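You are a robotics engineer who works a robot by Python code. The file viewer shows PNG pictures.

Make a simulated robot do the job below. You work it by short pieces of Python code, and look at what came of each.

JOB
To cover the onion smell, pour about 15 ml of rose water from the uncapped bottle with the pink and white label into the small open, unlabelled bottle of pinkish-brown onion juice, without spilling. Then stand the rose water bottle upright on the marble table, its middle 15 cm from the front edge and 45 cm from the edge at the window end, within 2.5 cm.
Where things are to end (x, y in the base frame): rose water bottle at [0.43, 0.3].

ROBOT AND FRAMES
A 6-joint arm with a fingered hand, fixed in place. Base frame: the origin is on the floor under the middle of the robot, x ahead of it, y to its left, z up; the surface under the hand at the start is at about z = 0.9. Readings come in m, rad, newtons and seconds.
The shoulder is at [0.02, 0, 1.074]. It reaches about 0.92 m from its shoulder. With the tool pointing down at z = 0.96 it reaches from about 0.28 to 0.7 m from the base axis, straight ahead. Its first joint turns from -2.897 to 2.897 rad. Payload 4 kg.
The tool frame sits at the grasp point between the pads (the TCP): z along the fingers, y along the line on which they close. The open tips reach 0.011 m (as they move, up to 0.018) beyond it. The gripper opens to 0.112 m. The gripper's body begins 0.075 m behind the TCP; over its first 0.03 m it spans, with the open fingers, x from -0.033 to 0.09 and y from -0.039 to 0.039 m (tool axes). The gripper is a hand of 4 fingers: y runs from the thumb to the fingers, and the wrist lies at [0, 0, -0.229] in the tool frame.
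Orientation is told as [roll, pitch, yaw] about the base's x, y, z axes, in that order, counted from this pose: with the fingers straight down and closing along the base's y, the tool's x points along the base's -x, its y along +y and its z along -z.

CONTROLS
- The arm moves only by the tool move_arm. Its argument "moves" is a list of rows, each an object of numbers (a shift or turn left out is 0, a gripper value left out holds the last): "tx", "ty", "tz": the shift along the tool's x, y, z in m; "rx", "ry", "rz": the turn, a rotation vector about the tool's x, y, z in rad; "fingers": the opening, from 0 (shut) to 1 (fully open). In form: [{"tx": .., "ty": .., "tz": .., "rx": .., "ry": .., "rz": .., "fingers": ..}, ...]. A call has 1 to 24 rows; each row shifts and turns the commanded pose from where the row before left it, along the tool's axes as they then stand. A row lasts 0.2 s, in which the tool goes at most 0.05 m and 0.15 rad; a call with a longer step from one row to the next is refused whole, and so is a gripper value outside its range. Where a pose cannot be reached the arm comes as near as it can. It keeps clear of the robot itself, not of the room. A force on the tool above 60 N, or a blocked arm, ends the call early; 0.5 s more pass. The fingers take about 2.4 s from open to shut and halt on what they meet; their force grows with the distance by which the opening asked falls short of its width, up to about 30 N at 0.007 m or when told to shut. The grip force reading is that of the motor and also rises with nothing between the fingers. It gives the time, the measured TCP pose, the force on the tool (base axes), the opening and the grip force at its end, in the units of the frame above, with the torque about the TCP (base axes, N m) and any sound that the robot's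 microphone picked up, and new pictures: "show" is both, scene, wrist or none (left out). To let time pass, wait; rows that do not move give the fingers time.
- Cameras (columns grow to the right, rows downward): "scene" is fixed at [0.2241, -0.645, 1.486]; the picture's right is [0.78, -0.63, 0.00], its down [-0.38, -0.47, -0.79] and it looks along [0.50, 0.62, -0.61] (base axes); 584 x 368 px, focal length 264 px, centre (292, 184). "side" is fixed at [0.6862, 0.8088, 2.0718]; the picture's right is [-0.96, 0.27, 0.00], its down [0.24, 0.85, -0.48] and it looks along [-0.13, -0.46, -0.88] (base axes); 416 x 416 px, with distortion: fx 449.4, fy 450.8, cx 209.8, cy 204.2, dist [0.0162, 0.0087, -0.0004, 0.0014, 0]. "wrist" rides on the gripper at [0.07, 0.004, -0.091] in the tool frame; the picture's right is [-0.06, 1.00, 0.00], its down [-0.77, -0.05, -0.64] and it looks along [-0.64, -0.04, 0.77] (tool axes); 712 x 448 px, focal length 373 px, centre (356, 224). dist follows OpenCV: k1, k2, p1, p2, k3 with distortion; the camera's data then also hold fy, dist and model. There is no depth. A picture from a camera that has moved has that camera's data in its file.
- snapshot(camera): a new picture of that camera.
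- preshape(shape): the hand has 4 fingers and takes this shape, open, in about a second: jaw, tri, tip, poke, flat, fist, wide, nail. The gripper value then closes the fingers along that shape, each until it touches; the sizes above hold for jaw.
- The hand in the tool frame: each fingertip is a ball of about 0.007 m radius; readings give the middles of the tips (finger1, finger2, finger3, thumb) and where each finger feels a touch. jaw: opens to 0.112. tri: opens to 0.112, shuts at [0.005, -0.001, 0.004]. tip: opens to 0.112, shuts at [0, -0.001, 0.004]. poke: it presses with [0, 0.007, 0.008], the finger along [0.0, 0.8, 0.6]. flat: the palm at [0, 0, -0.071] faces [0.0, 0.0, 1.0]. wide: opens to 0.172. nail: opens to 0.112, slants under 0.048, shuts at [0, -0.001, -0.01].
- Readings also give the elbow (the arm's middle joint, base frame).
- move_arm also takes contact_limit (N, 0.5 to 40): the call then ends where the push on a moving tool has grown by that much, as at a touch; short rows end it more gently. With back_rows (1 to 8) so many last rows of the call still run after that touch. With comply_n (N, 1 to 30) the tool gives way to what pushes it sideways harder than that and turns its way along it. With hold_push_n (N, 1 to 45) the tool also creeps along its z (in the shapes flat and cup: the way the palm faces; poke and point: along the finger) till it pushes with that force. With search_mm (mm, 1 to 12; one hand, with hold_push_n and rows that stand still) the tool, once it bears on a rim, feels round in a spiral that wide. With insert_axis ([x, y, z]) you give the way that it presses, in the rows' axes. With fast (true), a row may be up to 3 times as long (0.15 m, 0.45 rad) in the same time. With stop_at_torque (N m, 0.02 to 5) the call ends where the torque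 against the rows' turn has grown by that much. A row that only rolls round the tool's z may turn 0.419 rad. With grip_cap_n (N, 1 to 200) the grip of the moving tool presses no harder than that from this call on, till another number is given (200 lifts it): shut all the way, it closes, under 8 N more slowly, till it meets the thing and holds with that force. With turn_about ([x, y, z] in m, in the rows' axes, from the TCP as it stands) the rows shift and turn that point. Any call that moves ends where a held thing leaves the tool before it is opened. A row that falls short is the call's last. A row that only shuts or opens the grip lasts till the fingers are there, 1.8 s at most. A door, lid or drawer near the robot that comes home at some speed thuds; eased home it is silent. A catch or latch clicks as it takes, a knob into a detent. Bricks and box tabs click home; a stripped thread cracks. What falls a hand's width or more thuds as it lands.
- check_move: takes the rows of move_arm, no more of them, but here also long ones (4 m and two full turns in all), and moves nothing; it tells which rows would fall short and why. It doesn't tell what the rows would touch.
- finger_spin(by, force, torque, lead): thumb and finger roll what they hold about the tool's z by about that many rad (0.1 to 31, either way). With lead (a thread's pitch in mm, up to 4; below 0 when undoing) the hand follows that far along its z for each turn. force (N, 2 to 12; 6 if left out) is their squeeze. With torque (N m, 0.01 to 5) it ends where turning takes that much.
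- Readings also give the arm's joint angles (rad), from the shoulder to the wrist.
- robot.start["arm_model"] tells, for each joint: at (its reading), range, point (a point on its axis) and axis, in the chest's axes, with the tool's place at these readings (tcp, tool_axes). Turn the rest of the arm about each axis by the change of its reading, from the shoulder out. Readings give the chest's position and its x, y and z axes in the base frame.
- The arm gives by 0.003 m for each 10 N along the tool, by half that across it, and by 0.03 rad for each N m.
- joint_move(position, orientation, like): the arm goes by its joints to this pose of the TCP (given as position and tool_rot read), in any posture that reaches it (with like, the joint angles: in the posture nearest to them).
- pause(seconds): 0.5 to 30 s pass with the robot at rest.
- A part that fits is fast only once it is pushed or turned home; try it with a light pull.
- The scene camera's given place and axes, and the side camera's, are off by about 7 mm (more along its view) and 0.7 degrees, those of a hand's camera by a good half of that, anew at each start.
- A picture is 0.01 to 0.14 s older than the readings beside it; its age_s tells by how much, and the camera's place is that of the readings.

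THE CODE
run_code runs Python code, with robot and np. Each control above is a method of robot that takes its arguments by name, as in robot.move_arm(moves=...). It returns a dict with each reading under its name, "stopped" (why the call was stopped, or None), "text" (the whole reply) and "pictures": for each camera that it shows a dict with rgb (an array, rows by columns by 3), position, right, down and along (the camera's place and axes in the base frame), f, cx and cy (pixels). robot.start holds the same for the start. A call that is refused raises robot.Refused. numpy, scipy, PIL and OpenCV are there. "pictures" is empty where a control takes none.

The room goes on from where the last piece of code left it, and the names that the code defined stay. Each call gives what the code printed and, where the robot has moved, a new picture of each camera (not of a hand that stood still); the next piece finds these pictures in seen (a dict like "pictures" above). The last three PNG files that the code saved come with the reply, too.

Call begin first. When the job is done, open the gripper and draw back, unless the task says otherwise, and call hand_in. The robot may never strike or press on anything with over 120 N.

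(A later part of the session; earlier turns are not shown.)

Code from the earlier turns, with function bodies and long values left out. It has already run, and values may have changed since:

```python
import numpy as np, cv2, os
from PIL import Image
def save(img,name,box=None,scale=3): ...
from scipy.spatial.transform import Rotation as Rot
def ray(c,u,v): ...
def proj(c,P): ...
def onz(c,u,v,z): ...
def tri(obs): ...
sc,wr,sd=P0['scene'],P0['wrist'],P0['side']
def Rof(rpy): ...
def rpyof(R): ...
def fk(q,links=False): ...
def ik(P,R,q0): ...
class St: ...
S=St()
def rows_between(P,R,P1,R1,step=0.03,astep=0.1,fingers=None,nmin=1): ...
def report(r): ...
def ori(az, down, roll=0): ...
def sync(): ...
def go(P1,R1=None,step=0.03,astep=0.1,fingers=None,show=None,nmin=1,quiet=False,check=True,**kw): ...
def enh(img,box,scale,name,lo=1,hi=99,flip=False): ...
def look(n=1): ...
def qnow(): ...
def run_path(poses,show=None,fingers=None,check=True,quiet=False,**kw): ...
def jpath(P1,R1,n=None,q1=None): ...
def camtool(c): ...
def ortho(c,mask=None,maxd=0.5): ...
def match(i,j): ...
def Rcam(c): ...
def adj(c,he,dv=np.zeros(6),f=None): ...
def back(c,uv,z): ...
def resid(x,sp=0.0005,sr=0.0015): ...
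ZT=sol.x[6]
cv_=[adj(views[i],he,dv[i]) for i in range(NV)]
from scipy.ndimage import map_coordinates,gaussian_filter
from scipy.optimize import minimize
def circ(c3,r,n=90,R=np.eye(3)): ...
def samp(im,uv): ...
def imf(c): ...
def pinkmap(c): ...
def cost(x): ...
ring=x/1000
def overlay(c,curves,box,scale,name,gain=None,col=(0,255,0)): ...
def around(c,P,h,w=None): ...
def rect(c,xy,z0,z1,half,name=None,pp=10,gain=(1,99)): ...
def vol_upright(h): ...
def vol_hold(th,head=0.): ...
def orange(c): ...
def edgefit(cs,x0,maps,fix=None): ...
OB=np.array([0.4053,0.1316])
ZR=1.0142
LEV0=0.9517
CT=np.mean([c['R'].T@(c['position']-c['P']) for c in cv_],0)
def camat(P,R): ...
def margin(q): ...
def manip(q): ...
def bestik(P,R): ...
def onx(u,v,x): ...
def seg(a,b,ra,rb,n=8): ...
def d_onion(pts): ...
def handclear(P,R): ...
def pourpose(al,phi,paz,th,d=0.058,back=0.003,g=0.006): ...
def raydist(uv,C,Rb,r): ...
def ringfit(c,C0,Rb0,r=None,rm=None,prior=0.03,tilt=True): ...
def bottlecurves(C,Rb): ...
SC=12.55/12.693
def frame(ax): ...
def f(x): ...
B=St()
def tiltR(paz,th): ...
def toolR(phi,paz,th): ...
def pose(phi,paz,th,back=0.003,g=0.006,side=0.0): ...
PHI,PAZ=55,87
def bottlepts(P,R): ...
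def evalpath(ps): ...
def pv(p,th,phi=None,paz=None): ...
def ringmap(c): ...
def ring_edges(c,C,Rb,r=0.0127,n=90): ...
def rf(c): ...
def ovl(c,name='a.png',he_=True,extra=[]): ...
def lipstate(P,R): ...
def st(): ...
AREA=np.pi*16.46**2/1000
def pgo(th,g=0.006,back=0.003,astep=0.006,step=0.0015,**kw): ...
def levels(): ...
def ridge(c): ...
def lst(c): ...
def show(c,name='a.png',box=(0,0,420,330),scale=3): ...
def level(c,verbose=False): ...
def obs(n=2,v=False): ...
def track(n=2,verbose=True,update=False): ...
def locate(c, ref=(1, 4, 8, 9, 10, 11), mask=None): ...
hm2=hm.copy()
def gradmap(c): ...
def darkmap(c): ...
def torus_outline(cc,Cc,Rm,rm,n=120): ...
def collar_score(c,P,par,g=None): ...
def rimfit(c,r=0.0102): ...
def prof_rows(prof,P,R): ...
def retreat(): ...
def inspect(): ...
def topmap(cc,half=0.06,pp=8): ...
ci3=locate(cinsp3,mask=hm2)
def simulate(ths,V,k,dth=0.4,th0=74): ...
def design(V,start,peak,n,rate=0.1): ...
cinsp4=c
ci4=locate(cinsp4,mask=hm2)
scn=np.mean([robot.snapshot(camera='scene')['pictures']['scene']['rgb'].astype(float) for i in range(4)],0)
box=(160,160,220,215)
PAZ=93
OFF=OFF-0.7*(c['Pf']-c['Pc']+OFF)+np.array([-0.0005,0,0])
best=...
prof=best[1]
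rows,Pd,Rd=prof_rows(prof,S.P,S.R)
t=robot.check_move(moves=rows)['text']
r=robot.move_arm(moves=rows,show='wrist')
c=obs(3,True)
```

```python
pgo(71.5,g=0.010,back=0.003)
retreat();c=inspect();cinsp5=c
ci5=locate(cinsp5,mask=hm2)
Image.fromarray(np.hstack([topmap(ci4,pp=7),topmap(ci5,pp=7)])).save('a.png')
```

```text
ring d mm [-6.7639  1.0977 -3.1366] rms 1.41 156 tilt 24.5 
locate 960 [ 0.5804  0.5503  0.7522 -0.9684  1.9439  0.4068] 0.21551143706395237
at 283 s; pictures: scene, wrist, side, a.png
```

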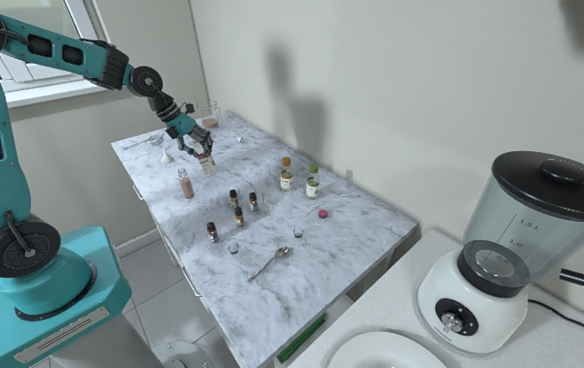

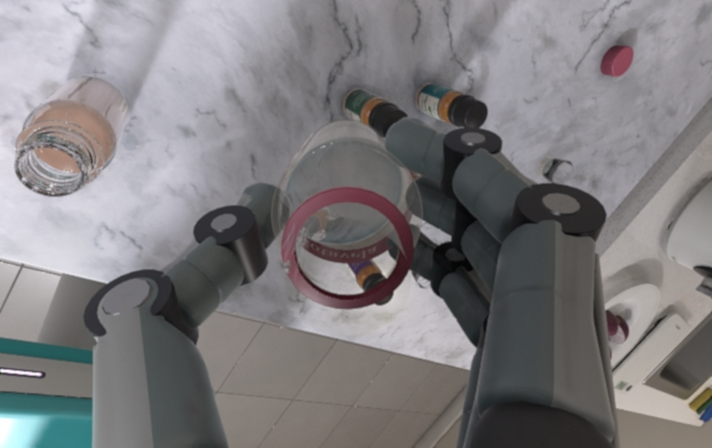

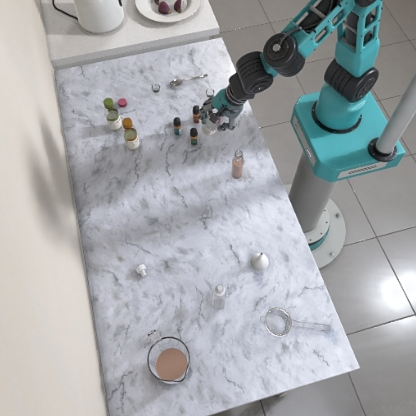

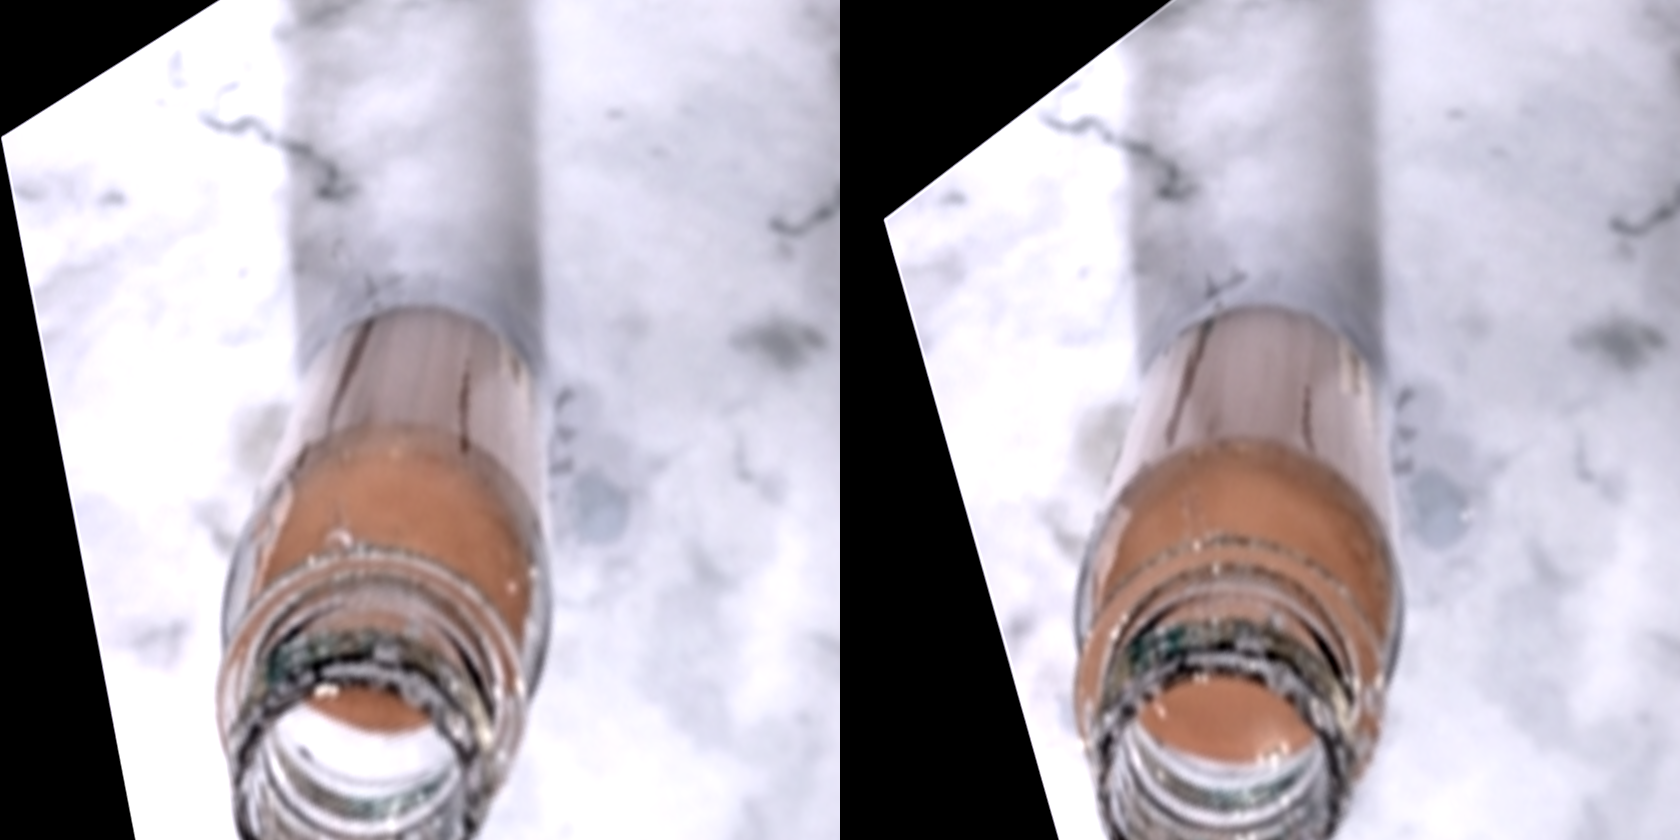

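```python
def upright(xy,zbase,haz):
    R=Rot.from_euler('z',haz,degrees=True).as_matrix()@frame(B.ax).T
    return np.r_[xy,zbase]-R@(B.C-0.1079*B.ax),R
TG=np.array([0.43,0.30])
ps=[upright([0.48,0.08],1.04,36),upright([0.48,0.2],1.04,33),upright(TG,1.04,30),upright(TG,0.97,30),upright(TG,0.915,30)]
evalpath(ps)
for P,R in ps[:3]: go(P,R,step=0.008,astep=0.025,quiet=True)
c=track(3,update=True);report(S.last)
cc=dict(camat(c['P'],c['R']),rgb=c['rgb'],rgbf=c['rgbf'])
F=frame(B.ax);W=lambda p:c['P']+p@c['R'].T
overlay(cc,[W(circ(B.C+0.0145*B.ax,0.0113,40,F)),W(circ(B.C-0.024*B.ax,0.0205,40,F)),W(circ(B.C-0.106*B.ax,0.0205,40,F))],(230,90,470,350),4,'a.png',gain=(20,99));
```

```text
[0.479 0.08  1.113] tilt 0.0 q [-0.07  0.19  1.93 -0.18  0.66  1.14] e 0.0 m 0.63 man 0.44 hand-onion 100 bottle-onion 64.4 low 1.04
[0.479 0.2   1.113] tilt 0.0 q [-0.41  0.25  1.83 -0.    0.67  1.39] e 0.0 m 0.73 man 0.43 hand-onion 109 bottle-onion 74.0 low 1.04
[0.429 0.3   1.113] tilt 0.0 q [-0.72  0.28  1.79  0.17  0.7   1.62] e 0.0 m 0.77 man 0.42 hand-onion 148 bottle-onion 140.3 low 1.04
[0.429 0.3   1.043] tilt 0.0 q [-0.71  0.36  1.92  0.15  0.49  1.65] e 0.0 m 0.64 man 0.43 hand-onion 111 bottle-onion 131.5 low 0.97
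[0.429 0.3   0.988] tilt 0.0 q [-0.71  0.45  1.99  0.14  0.33  1.68] e 0.0 m 0.57 man 0.43 hand-onion 94 bottle-onion 131.5 low 0.915
 ring d mm [-7.1342  1.0673 -2.9046] rms 0.99 150 tilt 0.55 
t 294.1 pos [0.4313 0.2983 1.1133] err mm [ 1.9649 -1.3862  0.6103] rot err [ 0.0018 -0.0023  0.0016] F [-0.6, 0.1, -0.3] w 0.0329 gf 10.1 stop None q [-0.714, 0.281, 0.0, 1.796, 0.169, 0.688, 1.614]
at 294 s; pictures: scene, wrist, side, a.png
```

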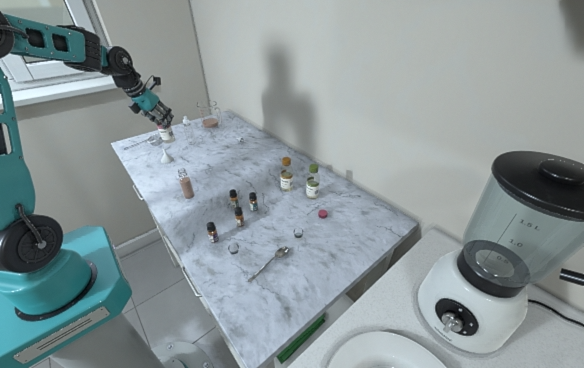

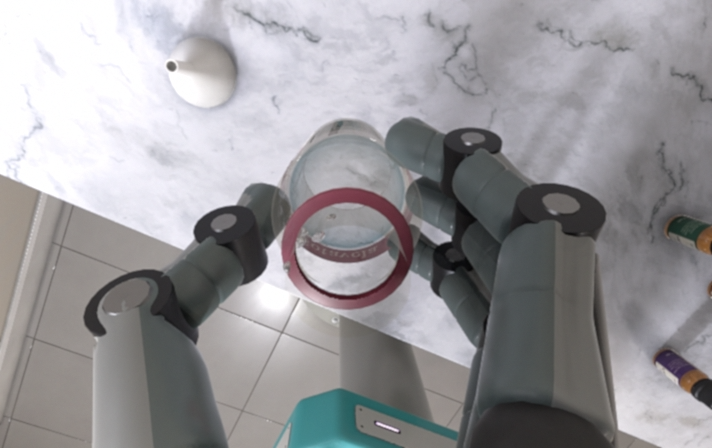

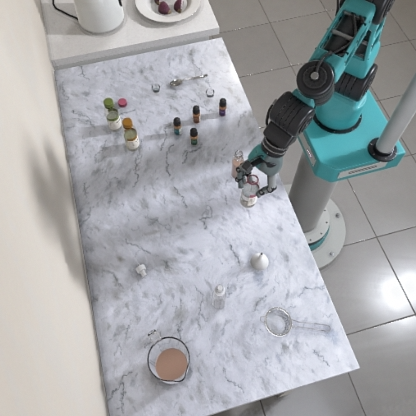

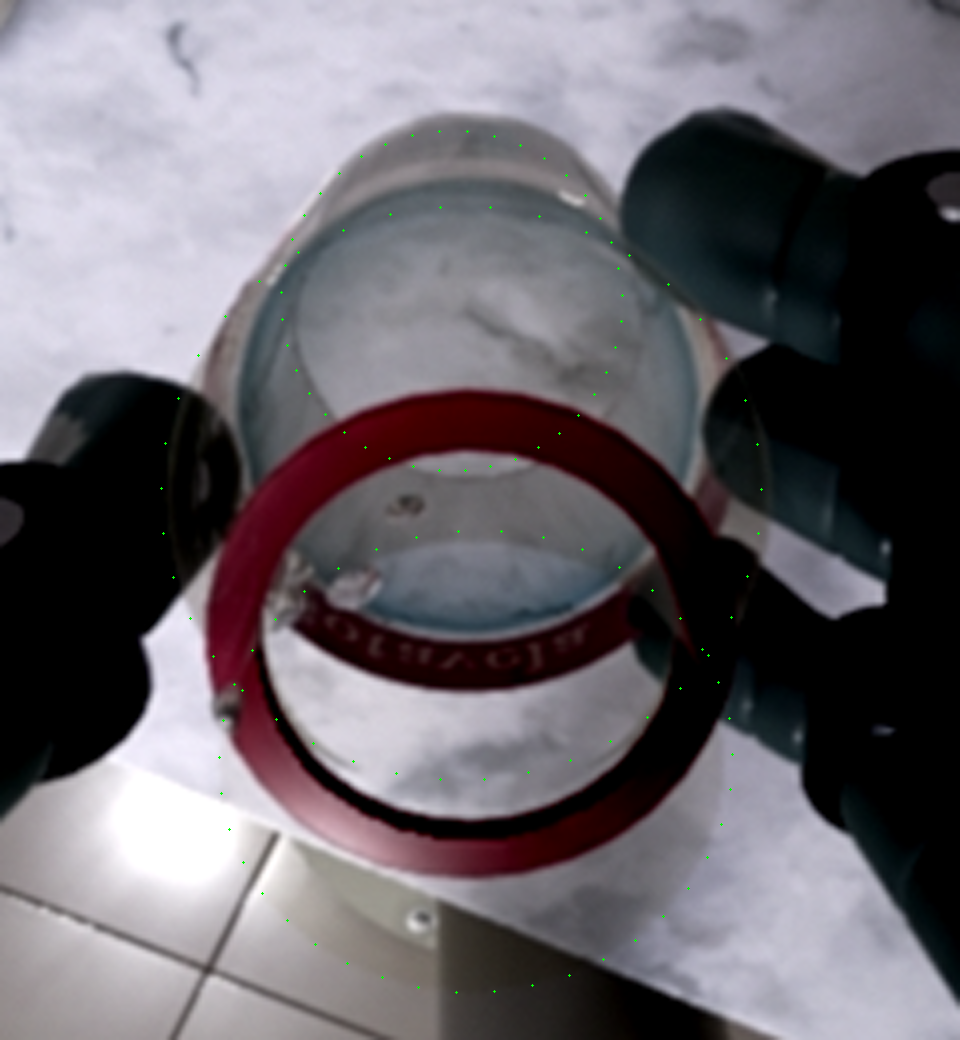

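```python
B.ax=Rot.from_rotvec([0,np.radians(1.1),0]).as_matrix()@B.ax+np.array([0,-0.006,0]);B.ax/=np.linalg.norm(B.ax)
e=np.array([-0.0015,0.001,0])
P,R=upright(TG,0.913,30);go(P+e,R,step=0.008,astep=0.02)
r=robot.pause(seconds=2);S.last=r;print(r['mean force'])
c=look(2);print('base est',c['P']+c['R']@(B.C-0.1079*B.ax))
for i in range(12):
    go(S.P+[0,0,-0.003 if i<3 else -0.001],S.R,step=0.001,quiet=True)
    r=robot.pause(seconds=1);S.last=r
    b=np.array(r['position'])+Rof(r['tool_rot'])@(B.C-0.1079*B.ax);print(i,b,r['mean force'])
    if r['mean force'][2]>-0.25: break
c=look(2)
```

```text
t 297.7 pos [0.4299 0.299  0.9883] err mm [ 2.7293 -1.5448  2.2309] rot err [ 0.0042 -0.0122  0.0057] F [0.1, 0.9, -0.5] w 0.0329 gf 10.1 stop None q [-0.705, 0.457, 0.0, 1.981, 0.129, 0.347, 1.67]
[0.13, -0.02, -0.82]
base est [0.4318 0.2998 0.9149]
0 [0.4302 0.2999 0.911 ] [-0.16, 0.15, -1.05]
1 [0.4305 0.3002 0.9079] [0.05, 0.11, -0.73]
2 [0.4299 0.2998 0.9042] [-0.21, 0.08, -0.87]
3 [0.4312 0.2994 0.9038] [-0.02, 0.02, -1.09]
4 [0.4319 0.2997 0.904 ] [-0.08, 0.03, -0.91]
5 [0.4328 0.2989 0.902 ] [-0.05, 0.15, 0.23]
at 311 s; pictures: scene, wrist, side
```

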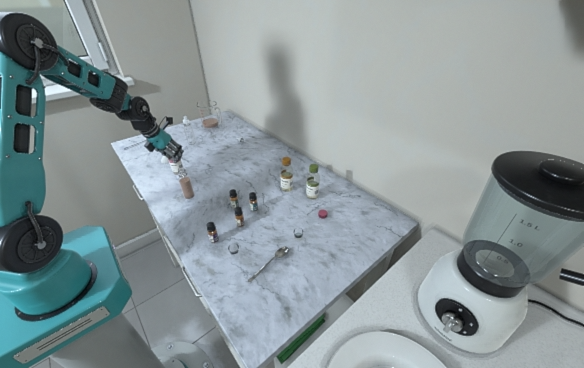

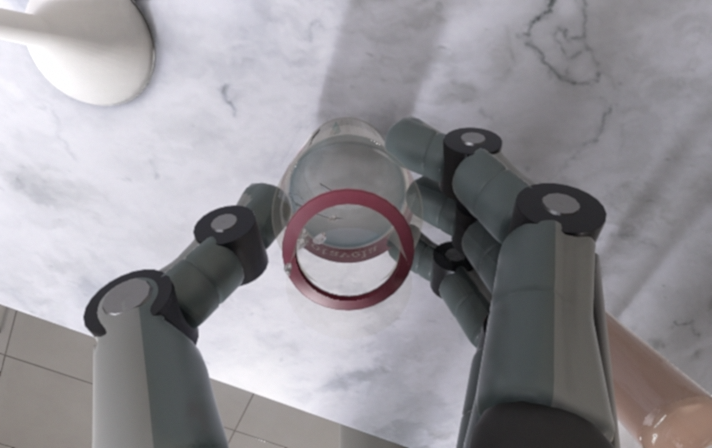

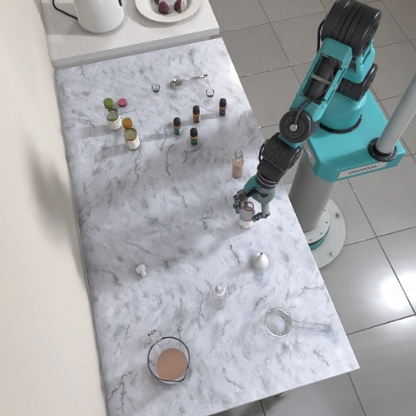

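```python
go(S.P+[0,0,-0.0005],S.R,quiet=True)
r=robot.move_arm(moves=[dict(fingers=f) for f in (0.33,0.38,0.44,0.52,0.62,0.72)]+[dict()]*2);S.last=r;print(r['text'])
c=look(2)
C,Rb,x,rms,uv=ringfit(c,CT+(B.C-CT)/SC,frame(B.ax),prior=0.01);print('ring world',c['P']+c['R']@(CT+(C-CT)*SC),rms,len(uv))
```

```text
time: 319.5
position: [0.4291, 0.2988, 0.9746]
tool_rot: [0.065, 0.368, -2.589]
wrist_force: [-0.1, 0.2, -0.1]
mean force: [0.07, -0.02, 0.19]
ft_torque: [0.01, 0.0, 0.01]
grip_width: 0.0756
grip_force: 0.0
shape: jaw
fingertips: [[0.0191, 0.0466, 0.004], [-0.0005, 0.0463, 0.0033], [-0.0187, 0.0456, 0.0042], [0.0, -0.0474, 0.0027]]
joint angles: [-0.705, 0.48, 0.0, 1.997, 0.127, 0.311, 1.677]
elbow: [0.184, 0.1377, 1.4004]
joints allow a turn about the tool's z of: [1.222, -4.538]
chest position: [0.0008, -0.0009, 1.074]
chest axes: [[1.0, 0.0, 0.0], [0.0, 1.0, 0.0], [0.0, 0.0, 1.0]]
ring world [0.4332 0.2981 1.0104] 1.1484147313835997 170
at 320 s; pictures: scene, wrist, side
```

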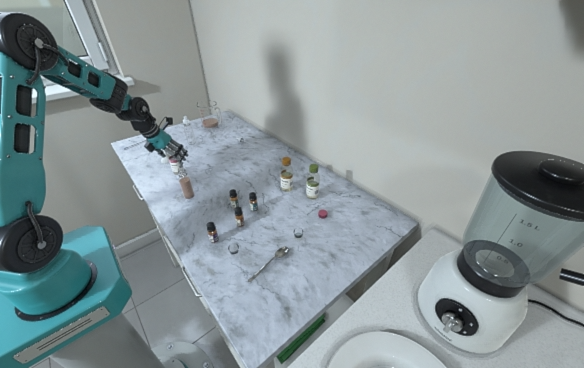

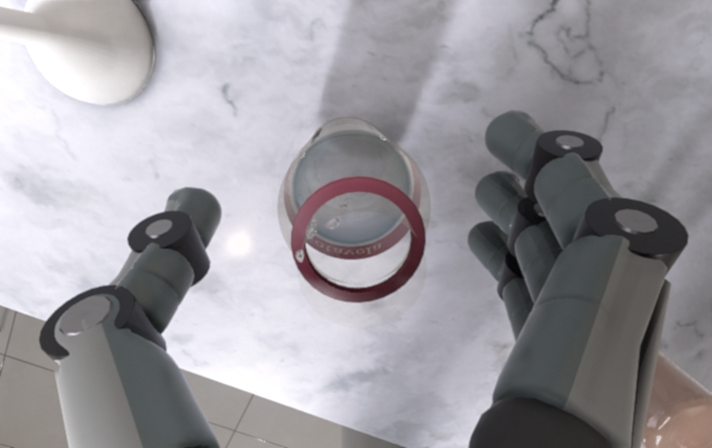

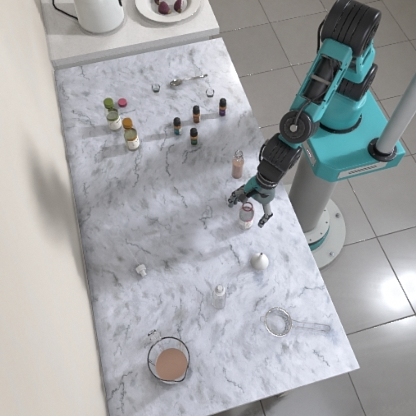

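```python
go(S.P+[0,0,0.14],S.R,step=0.01)
r=robot.move_arm(moves=[dict(fingers=1.0)]);S.last=r
Rd_=ori(0,90)
go([0.53,0.298,1.11],Rd_,step=0.02,astep=0.07);cA=look(3)
go([0.53,0.298,0.99],Rd_,step=0.02);cB=look(4)
go([0.55,0.2,0.99],Rd_,step=0.02)
go([0.50,0.128,0.99],Rd_,step=0.02);cC=look(4)
save(cB['rgb'],'a.png',None,2);save(cC['rgb'],'b.png',None,2)
```

```text
t 323.0 pos [0.4273 0.2984 1.1155] err mm [ 0.1293 -2.1448  1.9309] rot err [ 0.0064 -0.0121  0.0064] F [0.1, -0.1, 0.3] w 0.0756 gf 0.0 stop None q [-0.71, 0.281, 0.0, 1.785, 0.164, 0.716, 1.613]
t 326.5 pos [0.5314 0.2959 1.1111] err mm [ 1.4 -2.1  1.1] rot err [ 0.005  -0.005   0.0056] F [-0.2, 0.3, 0.0] w 0.1116 gf 0.1 stop None q [-0.522, 0.723, 0.0, 0.976, -0.01, 1.436, 2.1]
t 328.4 pos [0.5313 0.2959 0.9901] err mm [ 1.3 -2.1  0.1] rot err [ 0.005  -0.005   0.0056] F [-0.3, -0.5, -0.1] w 0.1116 gf 0.0 stop None q [-0.524, 0.791, 0.0, 1.244, -0.003, 1.1, 2.091]
t 329.9 pos [0.55   0.1996 0.9911] err mm [ 0.  -0.4  1.1] rot err [ 0.007  -0.006   0.0056] F [0.5, -0.5, -0.5] w 0.1116 gf 0.2 stop None q [-0.356, 0.726, 0.0, 1.379, -0.007, 1.03, 1.927]
t 331.3 pos [0.5028 0.126  0.9897] err mm [ 2.8 -2.  -0.3] rot err [ 0.007  -0.006   0.0056] F [0.1, -0.2, 0.7] w 0.1116 gf 0.1 stop None q [-0.253, 0.569, 0.0, 1.693, -0.007, 0.871, 1.824]
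at 331 s; pictures: scene, wrist, side, a.png, b.png
```

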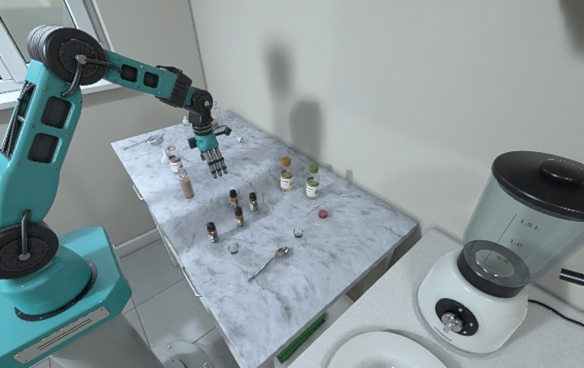

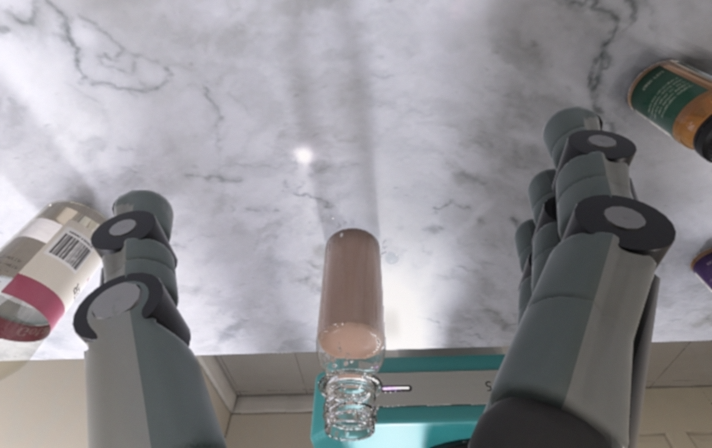

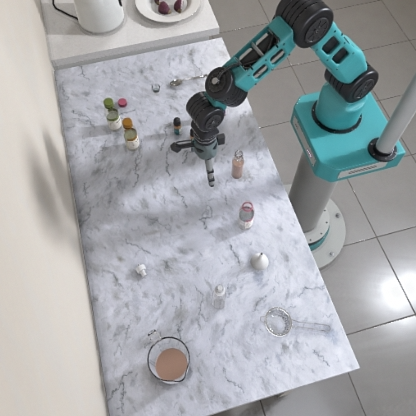

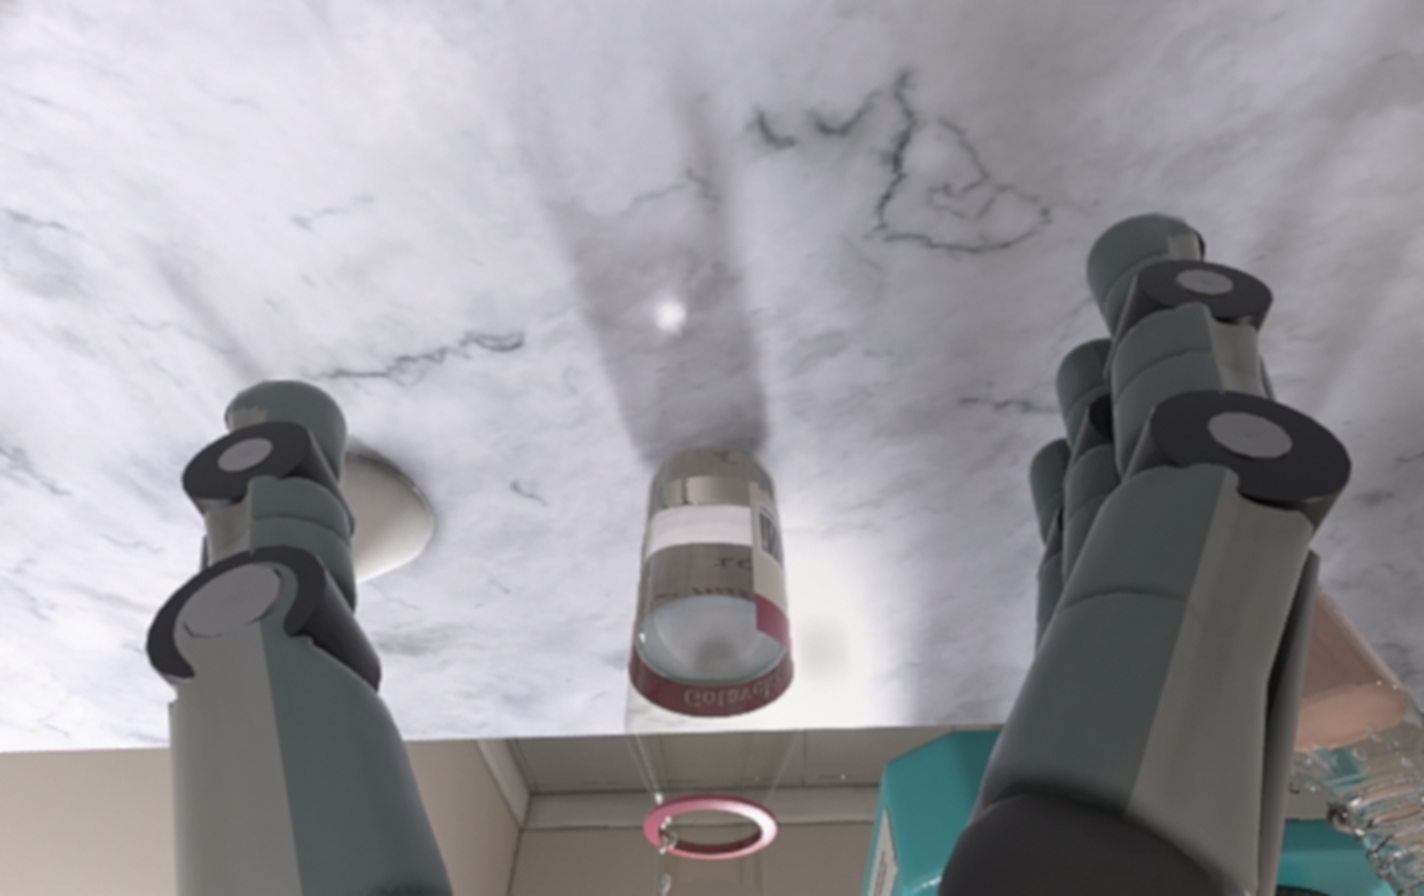

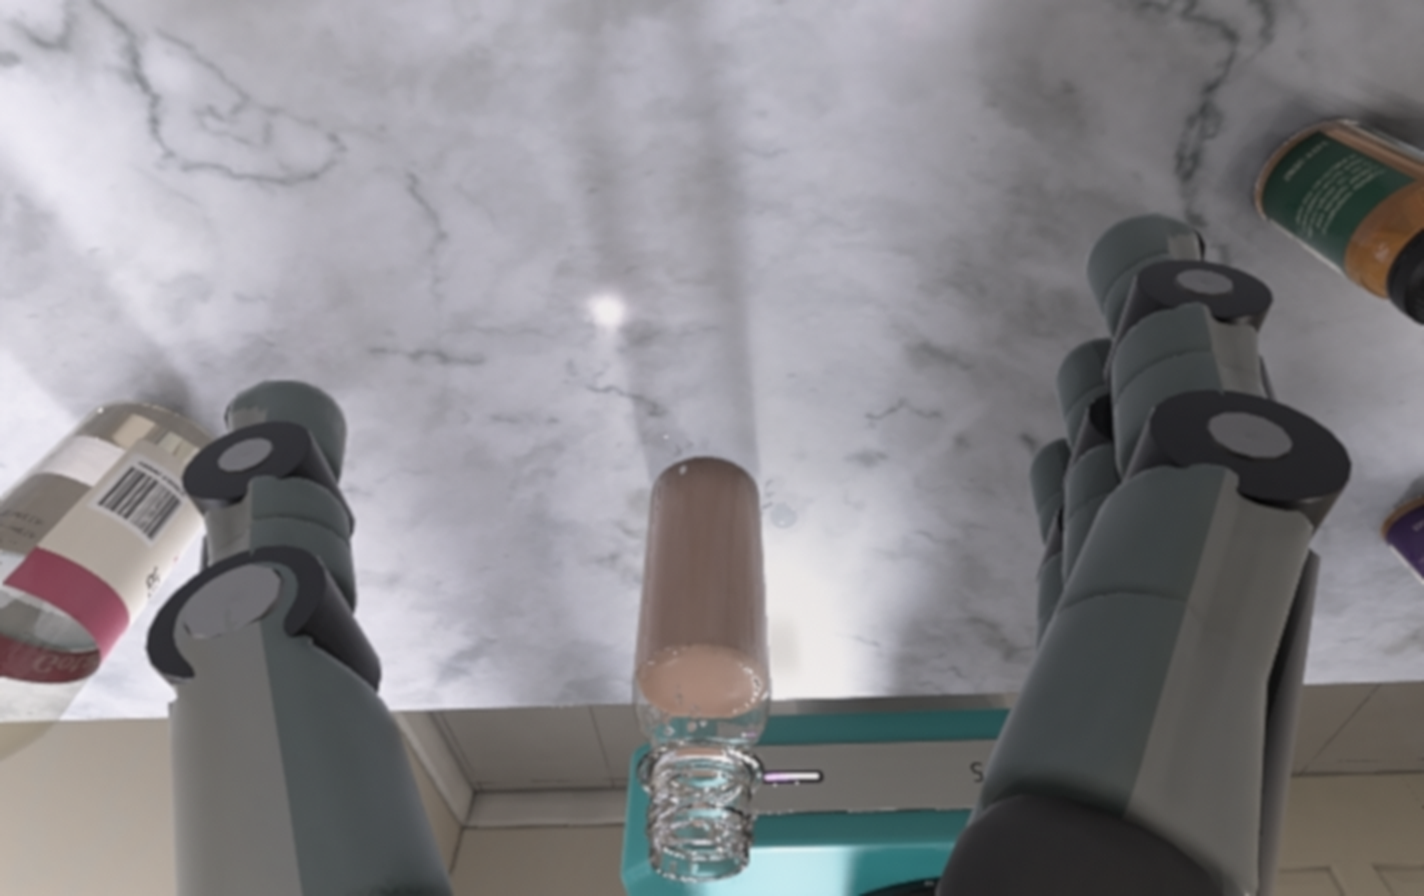

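```python
lA,lB,lC=[locate(v) for v in (cA,cB,cC)]
pm={0:gaussian_filter(pinkmap(lA),0.5),1:gaussian_filter(pinkmap(lB),0.5)}
x=minimize(lambda x:-sum(samp(pm[i],proj(v,circ(x[:3]/1000,0.0126))).mean() for i,v in enumerate((lA,lB))),np.array([433,298,1009.]),method='Nelder-Mead',options=dict(initial_simplex=np.array([433,298,1009.])+np.vstack([np.zeros(3),np.eye(3)]))).x
print('rose ring',x);RN=x[:2]/1000
print('front edge',onz(lB,250,369,ZT),onz(lB,450,364,ZT),onz(lC,220,355,ZT))
# side camera: offset taken from the rose bottle's own place
sd2=seen['side'];off=np.r_[RN,ring[2]]-onz(sd2,247,206,ring[2]);print('side cam offset',off,'window end',onz(sd2,359,368,ZT)+off,onz(sd2,250,401,ZT)+off)
# levels: near and far edge of the surface
print('rose level',[round(float(o[2]+d[2]*((RN[0]+s_*0.02-o[0])/d[0])),4) for s_,(o,d) in ((1,ray(lB,356,298)),(-1,ray(lB,356,341.5)))])
print('onion level',[round(float(o[2]+d[2]*((OB[0]+s_*0.01646-o[0])/d[0])),4) for s_,(o,d) in ((1,ray(lC,350,322)),(-1,ray(lC,350,358)))])
im1=overlay(lC,[circ([*OB,LEV0+v/AREA/1000],0.01646,60) for v in (15,)]+[circ([*OB,ZR],0.0102,30)],(300,280,400,445),6,None,gain=(2,99))
im2=overlay(lB,[circ([*RN,0.9765-0.016/1.269],0.0201,60)],(305,280,405,445),6,None,gain=(2,99))
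Image.fromarray(np.hstack([im1,im2])).save('a.png')
go([0.50,0.128,1.15],Rd_,step=0.025);go([0.45,0.0,1.22],Rd_,step=0.025)
```

```text
locate 997 [-0.0568 -1.6149  0.5004  0.2308 -0.8349 -1.9306] 0.19206998205638115
locate 313 [ 0.3417 -1.108   1.5275  0.3033 -1.6601 -0.533 ] 0.2289351232648471
locate 1052 [-0.183  -0.0711  0.0851 -0.4619 -1.8565 -0.8108] 0.2230867878036804
rose ring [ 433.4501  298.1482 1008.3987]
front edge [0.2812 0.4064 0.9009] [0.2795 0.2219 0.9009] [0.2807 0.257  0.9009]
side cam offset [-0.0022  0.015   0.    ] window end [0.2817 0.7501 0.9009] [0.5638 0.7496 0.9009]
rose level [0.9621, 0.9608]
onion level [0.9722, 0.9715]
t 333.3 pos [0.5017 0.1256 1.15  ] err mm [ 1.7 -2.4  0. ] rot err [ 0.006  -0.007   0.0046] F [0.0, -0.4, -0.3] w 0.1116 gf 0.0 stop None q [-0.255, 0.426, 0.0, 1.379, -0.016, 1.33, 1.834]
t 335.1 pos [ 0.449  -0.0017  1.2187] err mm [-1.  -1.7 -1.3] rot err [ 0.006  -0.007   0.0066] F [0.3, 0.3, -0.4] w 0.1116 gf 0.0 stop None q [0.017, 0.23, 0.0, 1.447, -0.058, 1.457, 1.606]
at 335 s; pictures: scene, wrist, side, a.png
```

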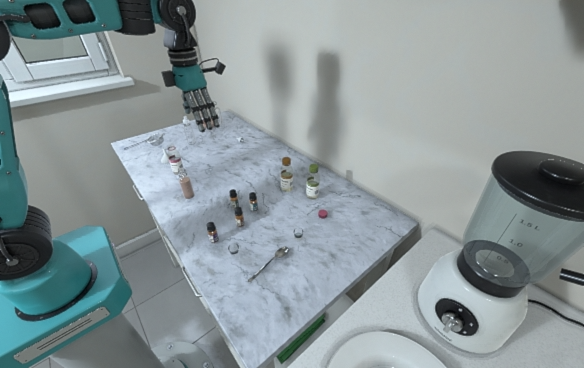

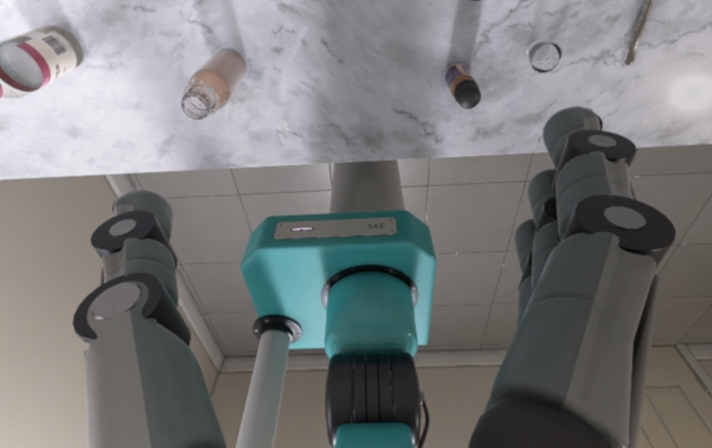

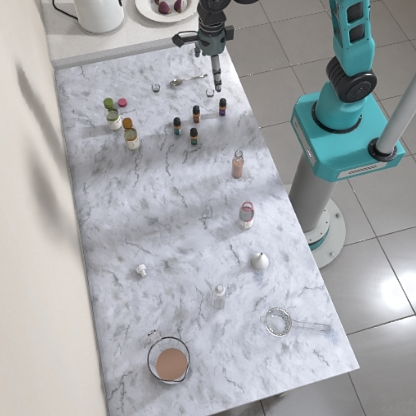

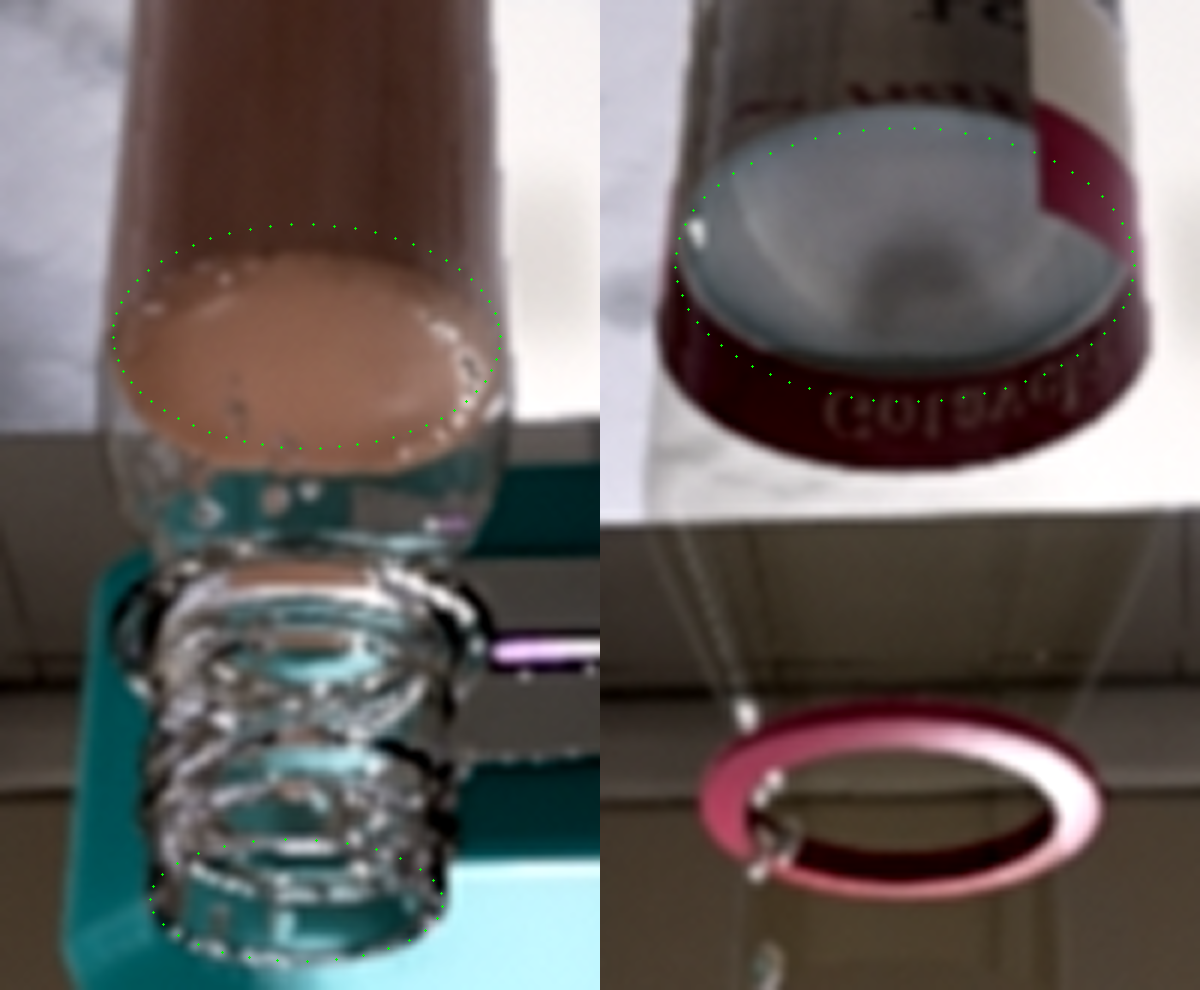

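```python
go([0.40,0.06,1.18],ori(90,90),step=0.025,astep=0.12)
go([0.35,0.13,1.12],Rof([0,0,0]),step=0.025,astep=0.12)
go([0.345,0.135,1.06],Rof([0,0,0]),step=0.02);cD=look(4)
lD=locate(cD)
Image.fromarray(np.hstack([topmap(cv_[1],half=0.07,pp=6),topmap(lD,half=0.07,pp=6)])).save('a.png')
save(cD['rgb'],'b.png',None,2)
go([0.345,0.135,1.16],S.R,step=0.025);go([0.33,-0.05,1.26],S.R,step=0.03)
```

```text
t 338.2 pos [0.4013 0.059  1.1784] err mm [ 1.3 -1.  -1.6] rot err [ 0.007  -0.005   0.0028] F [-0.6, -0.2, 0.3] w 0.1116 gf 0.0 stop None q [-0.143, 0.12, 0.0, 1.731, -0.021, 1.283, 0.161]
t 341.3 pos [0.352  0.1274 1.1189] err mm [ 2.  -2.6 -1.1] rot err [ 0.007 -0.005  0.003] F [0.8, -0.9, 0.3] w 0.1116 gf 0.1 stop None q [-0.365, 0.087, 0.0, 1.981, -0.007, 1.066, -1.204]
t 342.5 pos [0.3453 0.1323 1.0577] err mm [ 0.3 -2.7 -2.3] rot err [ 0.007 -0.003  0.001] F [-0.2, 0.3, -0.5] w 0.1116 gf 0.0 stop None q [-0.386, 0.155, 0.0, 2.117, -0.005, 0.864, -1.182]
locate 2161 [ 0.492   0.9885  0.0344 -1.3932 -0.176  -0.131 ] 0.20930323527445438
t 343.9 pos [0.3454 0.1312 1.1578] err mm [ 0.4 -3.8 -2.2] rot err [ 0.005 -0.005  0.   ] F [-0.9, 0.4, 0.5] w 0.1116 gf 0.1 stop None q [-0.379, 0.044, 0.0, 1.895, -0.01, 1.197, -1.183]
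t 346.0 pos [ 0.3313 -0.0546  1.2577] err mm [ 1.3 -4.6 -2.3] rot err [ 0.005 -0.003  0.002] F [-0.7, -0.3, 0.2] w 0.1116 gf 0.0 stop None q [0.206, -0.065, 0.0, 1.686, -0.124, 1.517, -1.655]
time: 346.0
position: [0.3313, -0.0546, 1.2577]
tool_rot: [0.005, -0.003, 0.002]
wrist_force: [-0.7, -0.3, 0.2]
ft_torque: [-0.02, -0.03, 0.01]
grip_width: 0.1116
grip_force: 0.0
shape: jaw
fingertips: [[0.0191, 0.0625, 0.0041], [-0.0004, 0.0633, 0.0039], [-0.0186, 0.0629, 0.0034], [-0.0001, -0.0642, 0.0035]]
joint angles: [0.206, -0.065, 0.0, 1.686, -0.124, 1.517, -1.655]
elbow: [0.0329, 0.002, 1.4618]
joints allow a turn about the tool's z of: [4.712, -1.396]
chest position: [0.0008, -0.0009, 1.074]
chest axes: [[1.0, 0.0, 0.0], [0.0, 1.0, 0.0], [0.0, 0.0, 1.0]]
Traceback (most recent call last):
  File "code66", line 8, in <module>
    go([0.345,0.135,1.16],S.R,step=0.025);go([0.33,-0.05,1.26],S.R,step=0.03)
                                          ~~^^^^^^^^^^^^^^^^^^^^^^^^^^^^^^^^^
  File "code7", line 23, in go
    print(r['text']);sync();raise RuntimeError('fell short')
                            ^^^^^^^^^^^^^^^^^^^^^^^^^^^^^^^^
RuntimeError: fell short
at 346 s; pictures: scene, wrist, side, a.png, b.png
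```

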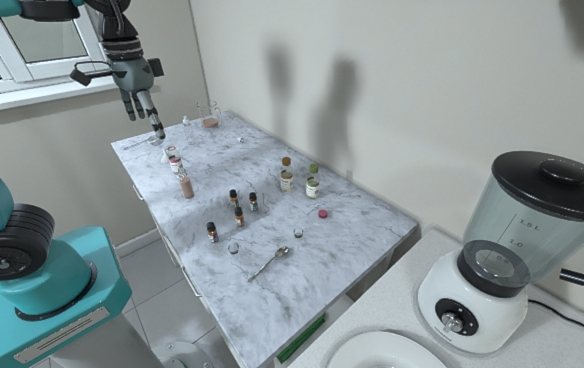

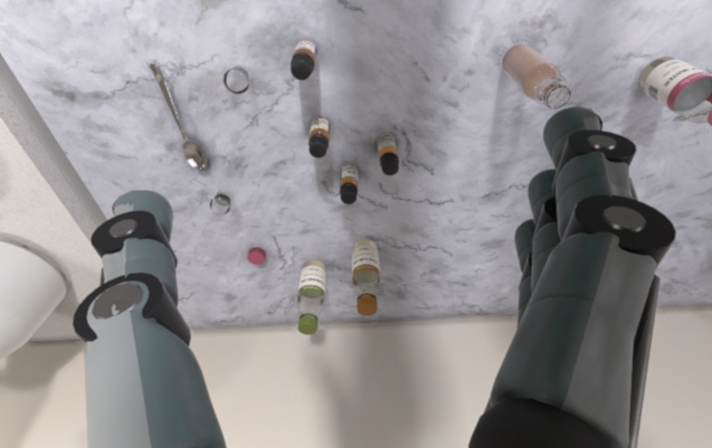

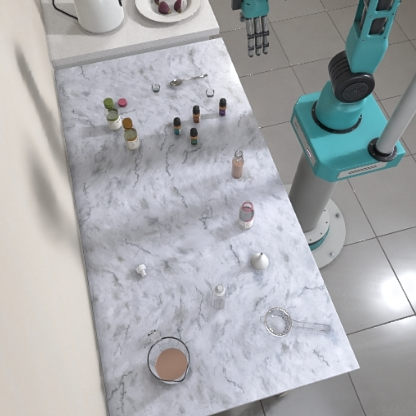

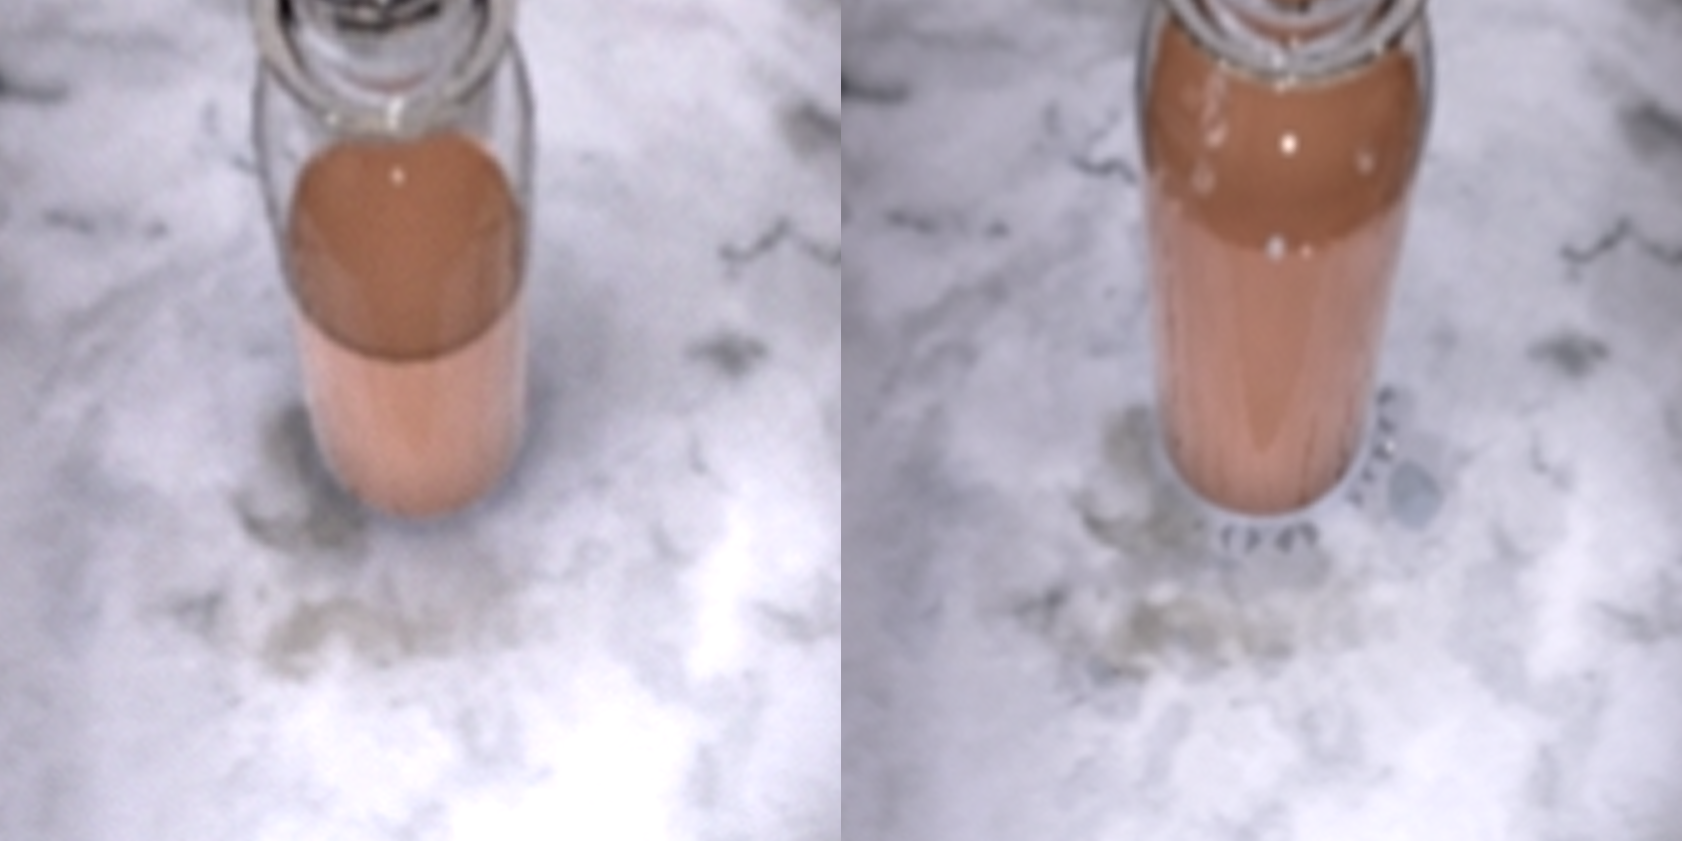

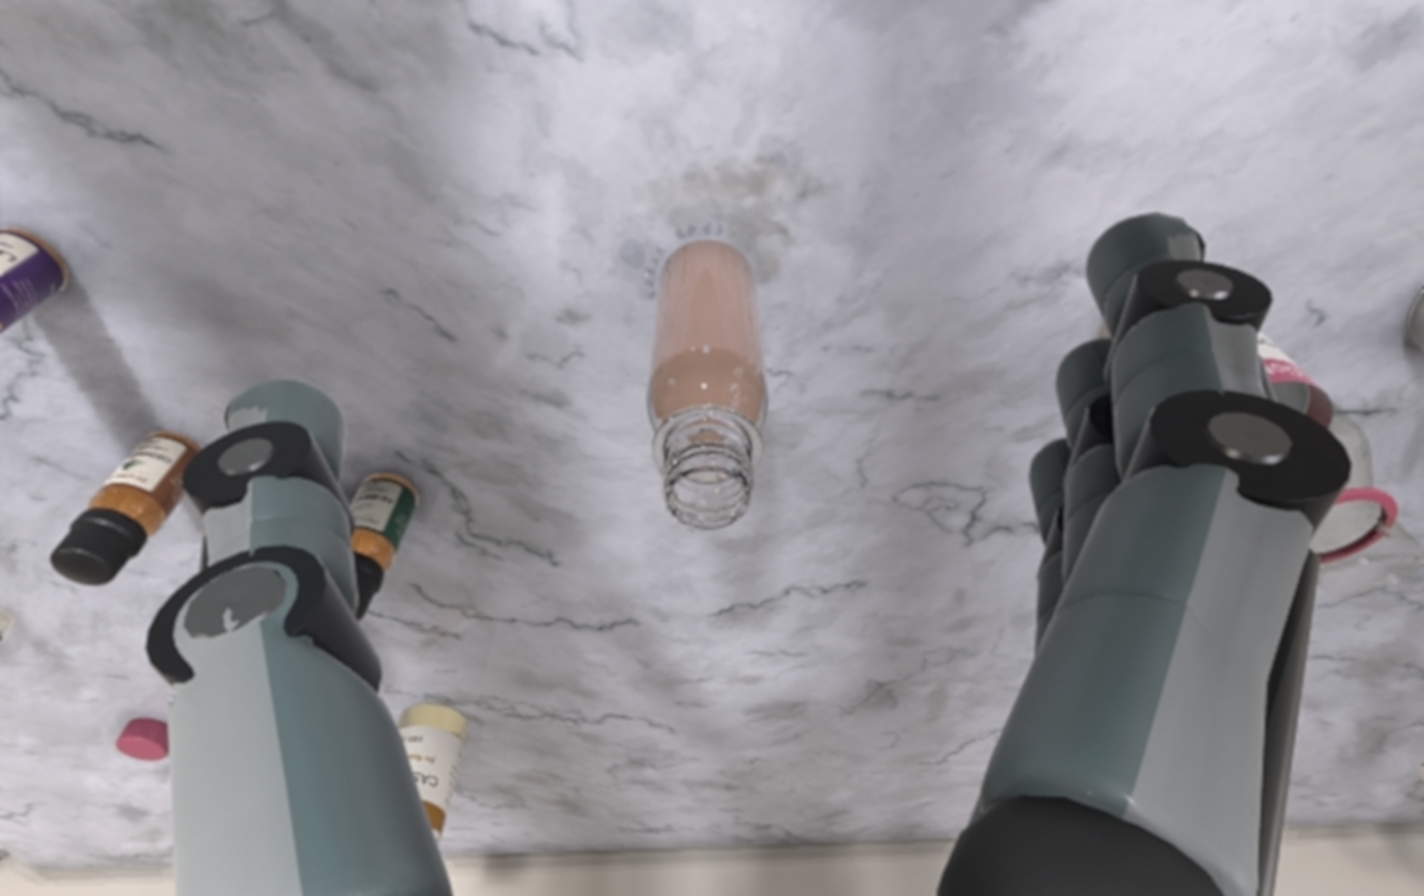

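Request:
hand_in()

```text
Handed in.
```

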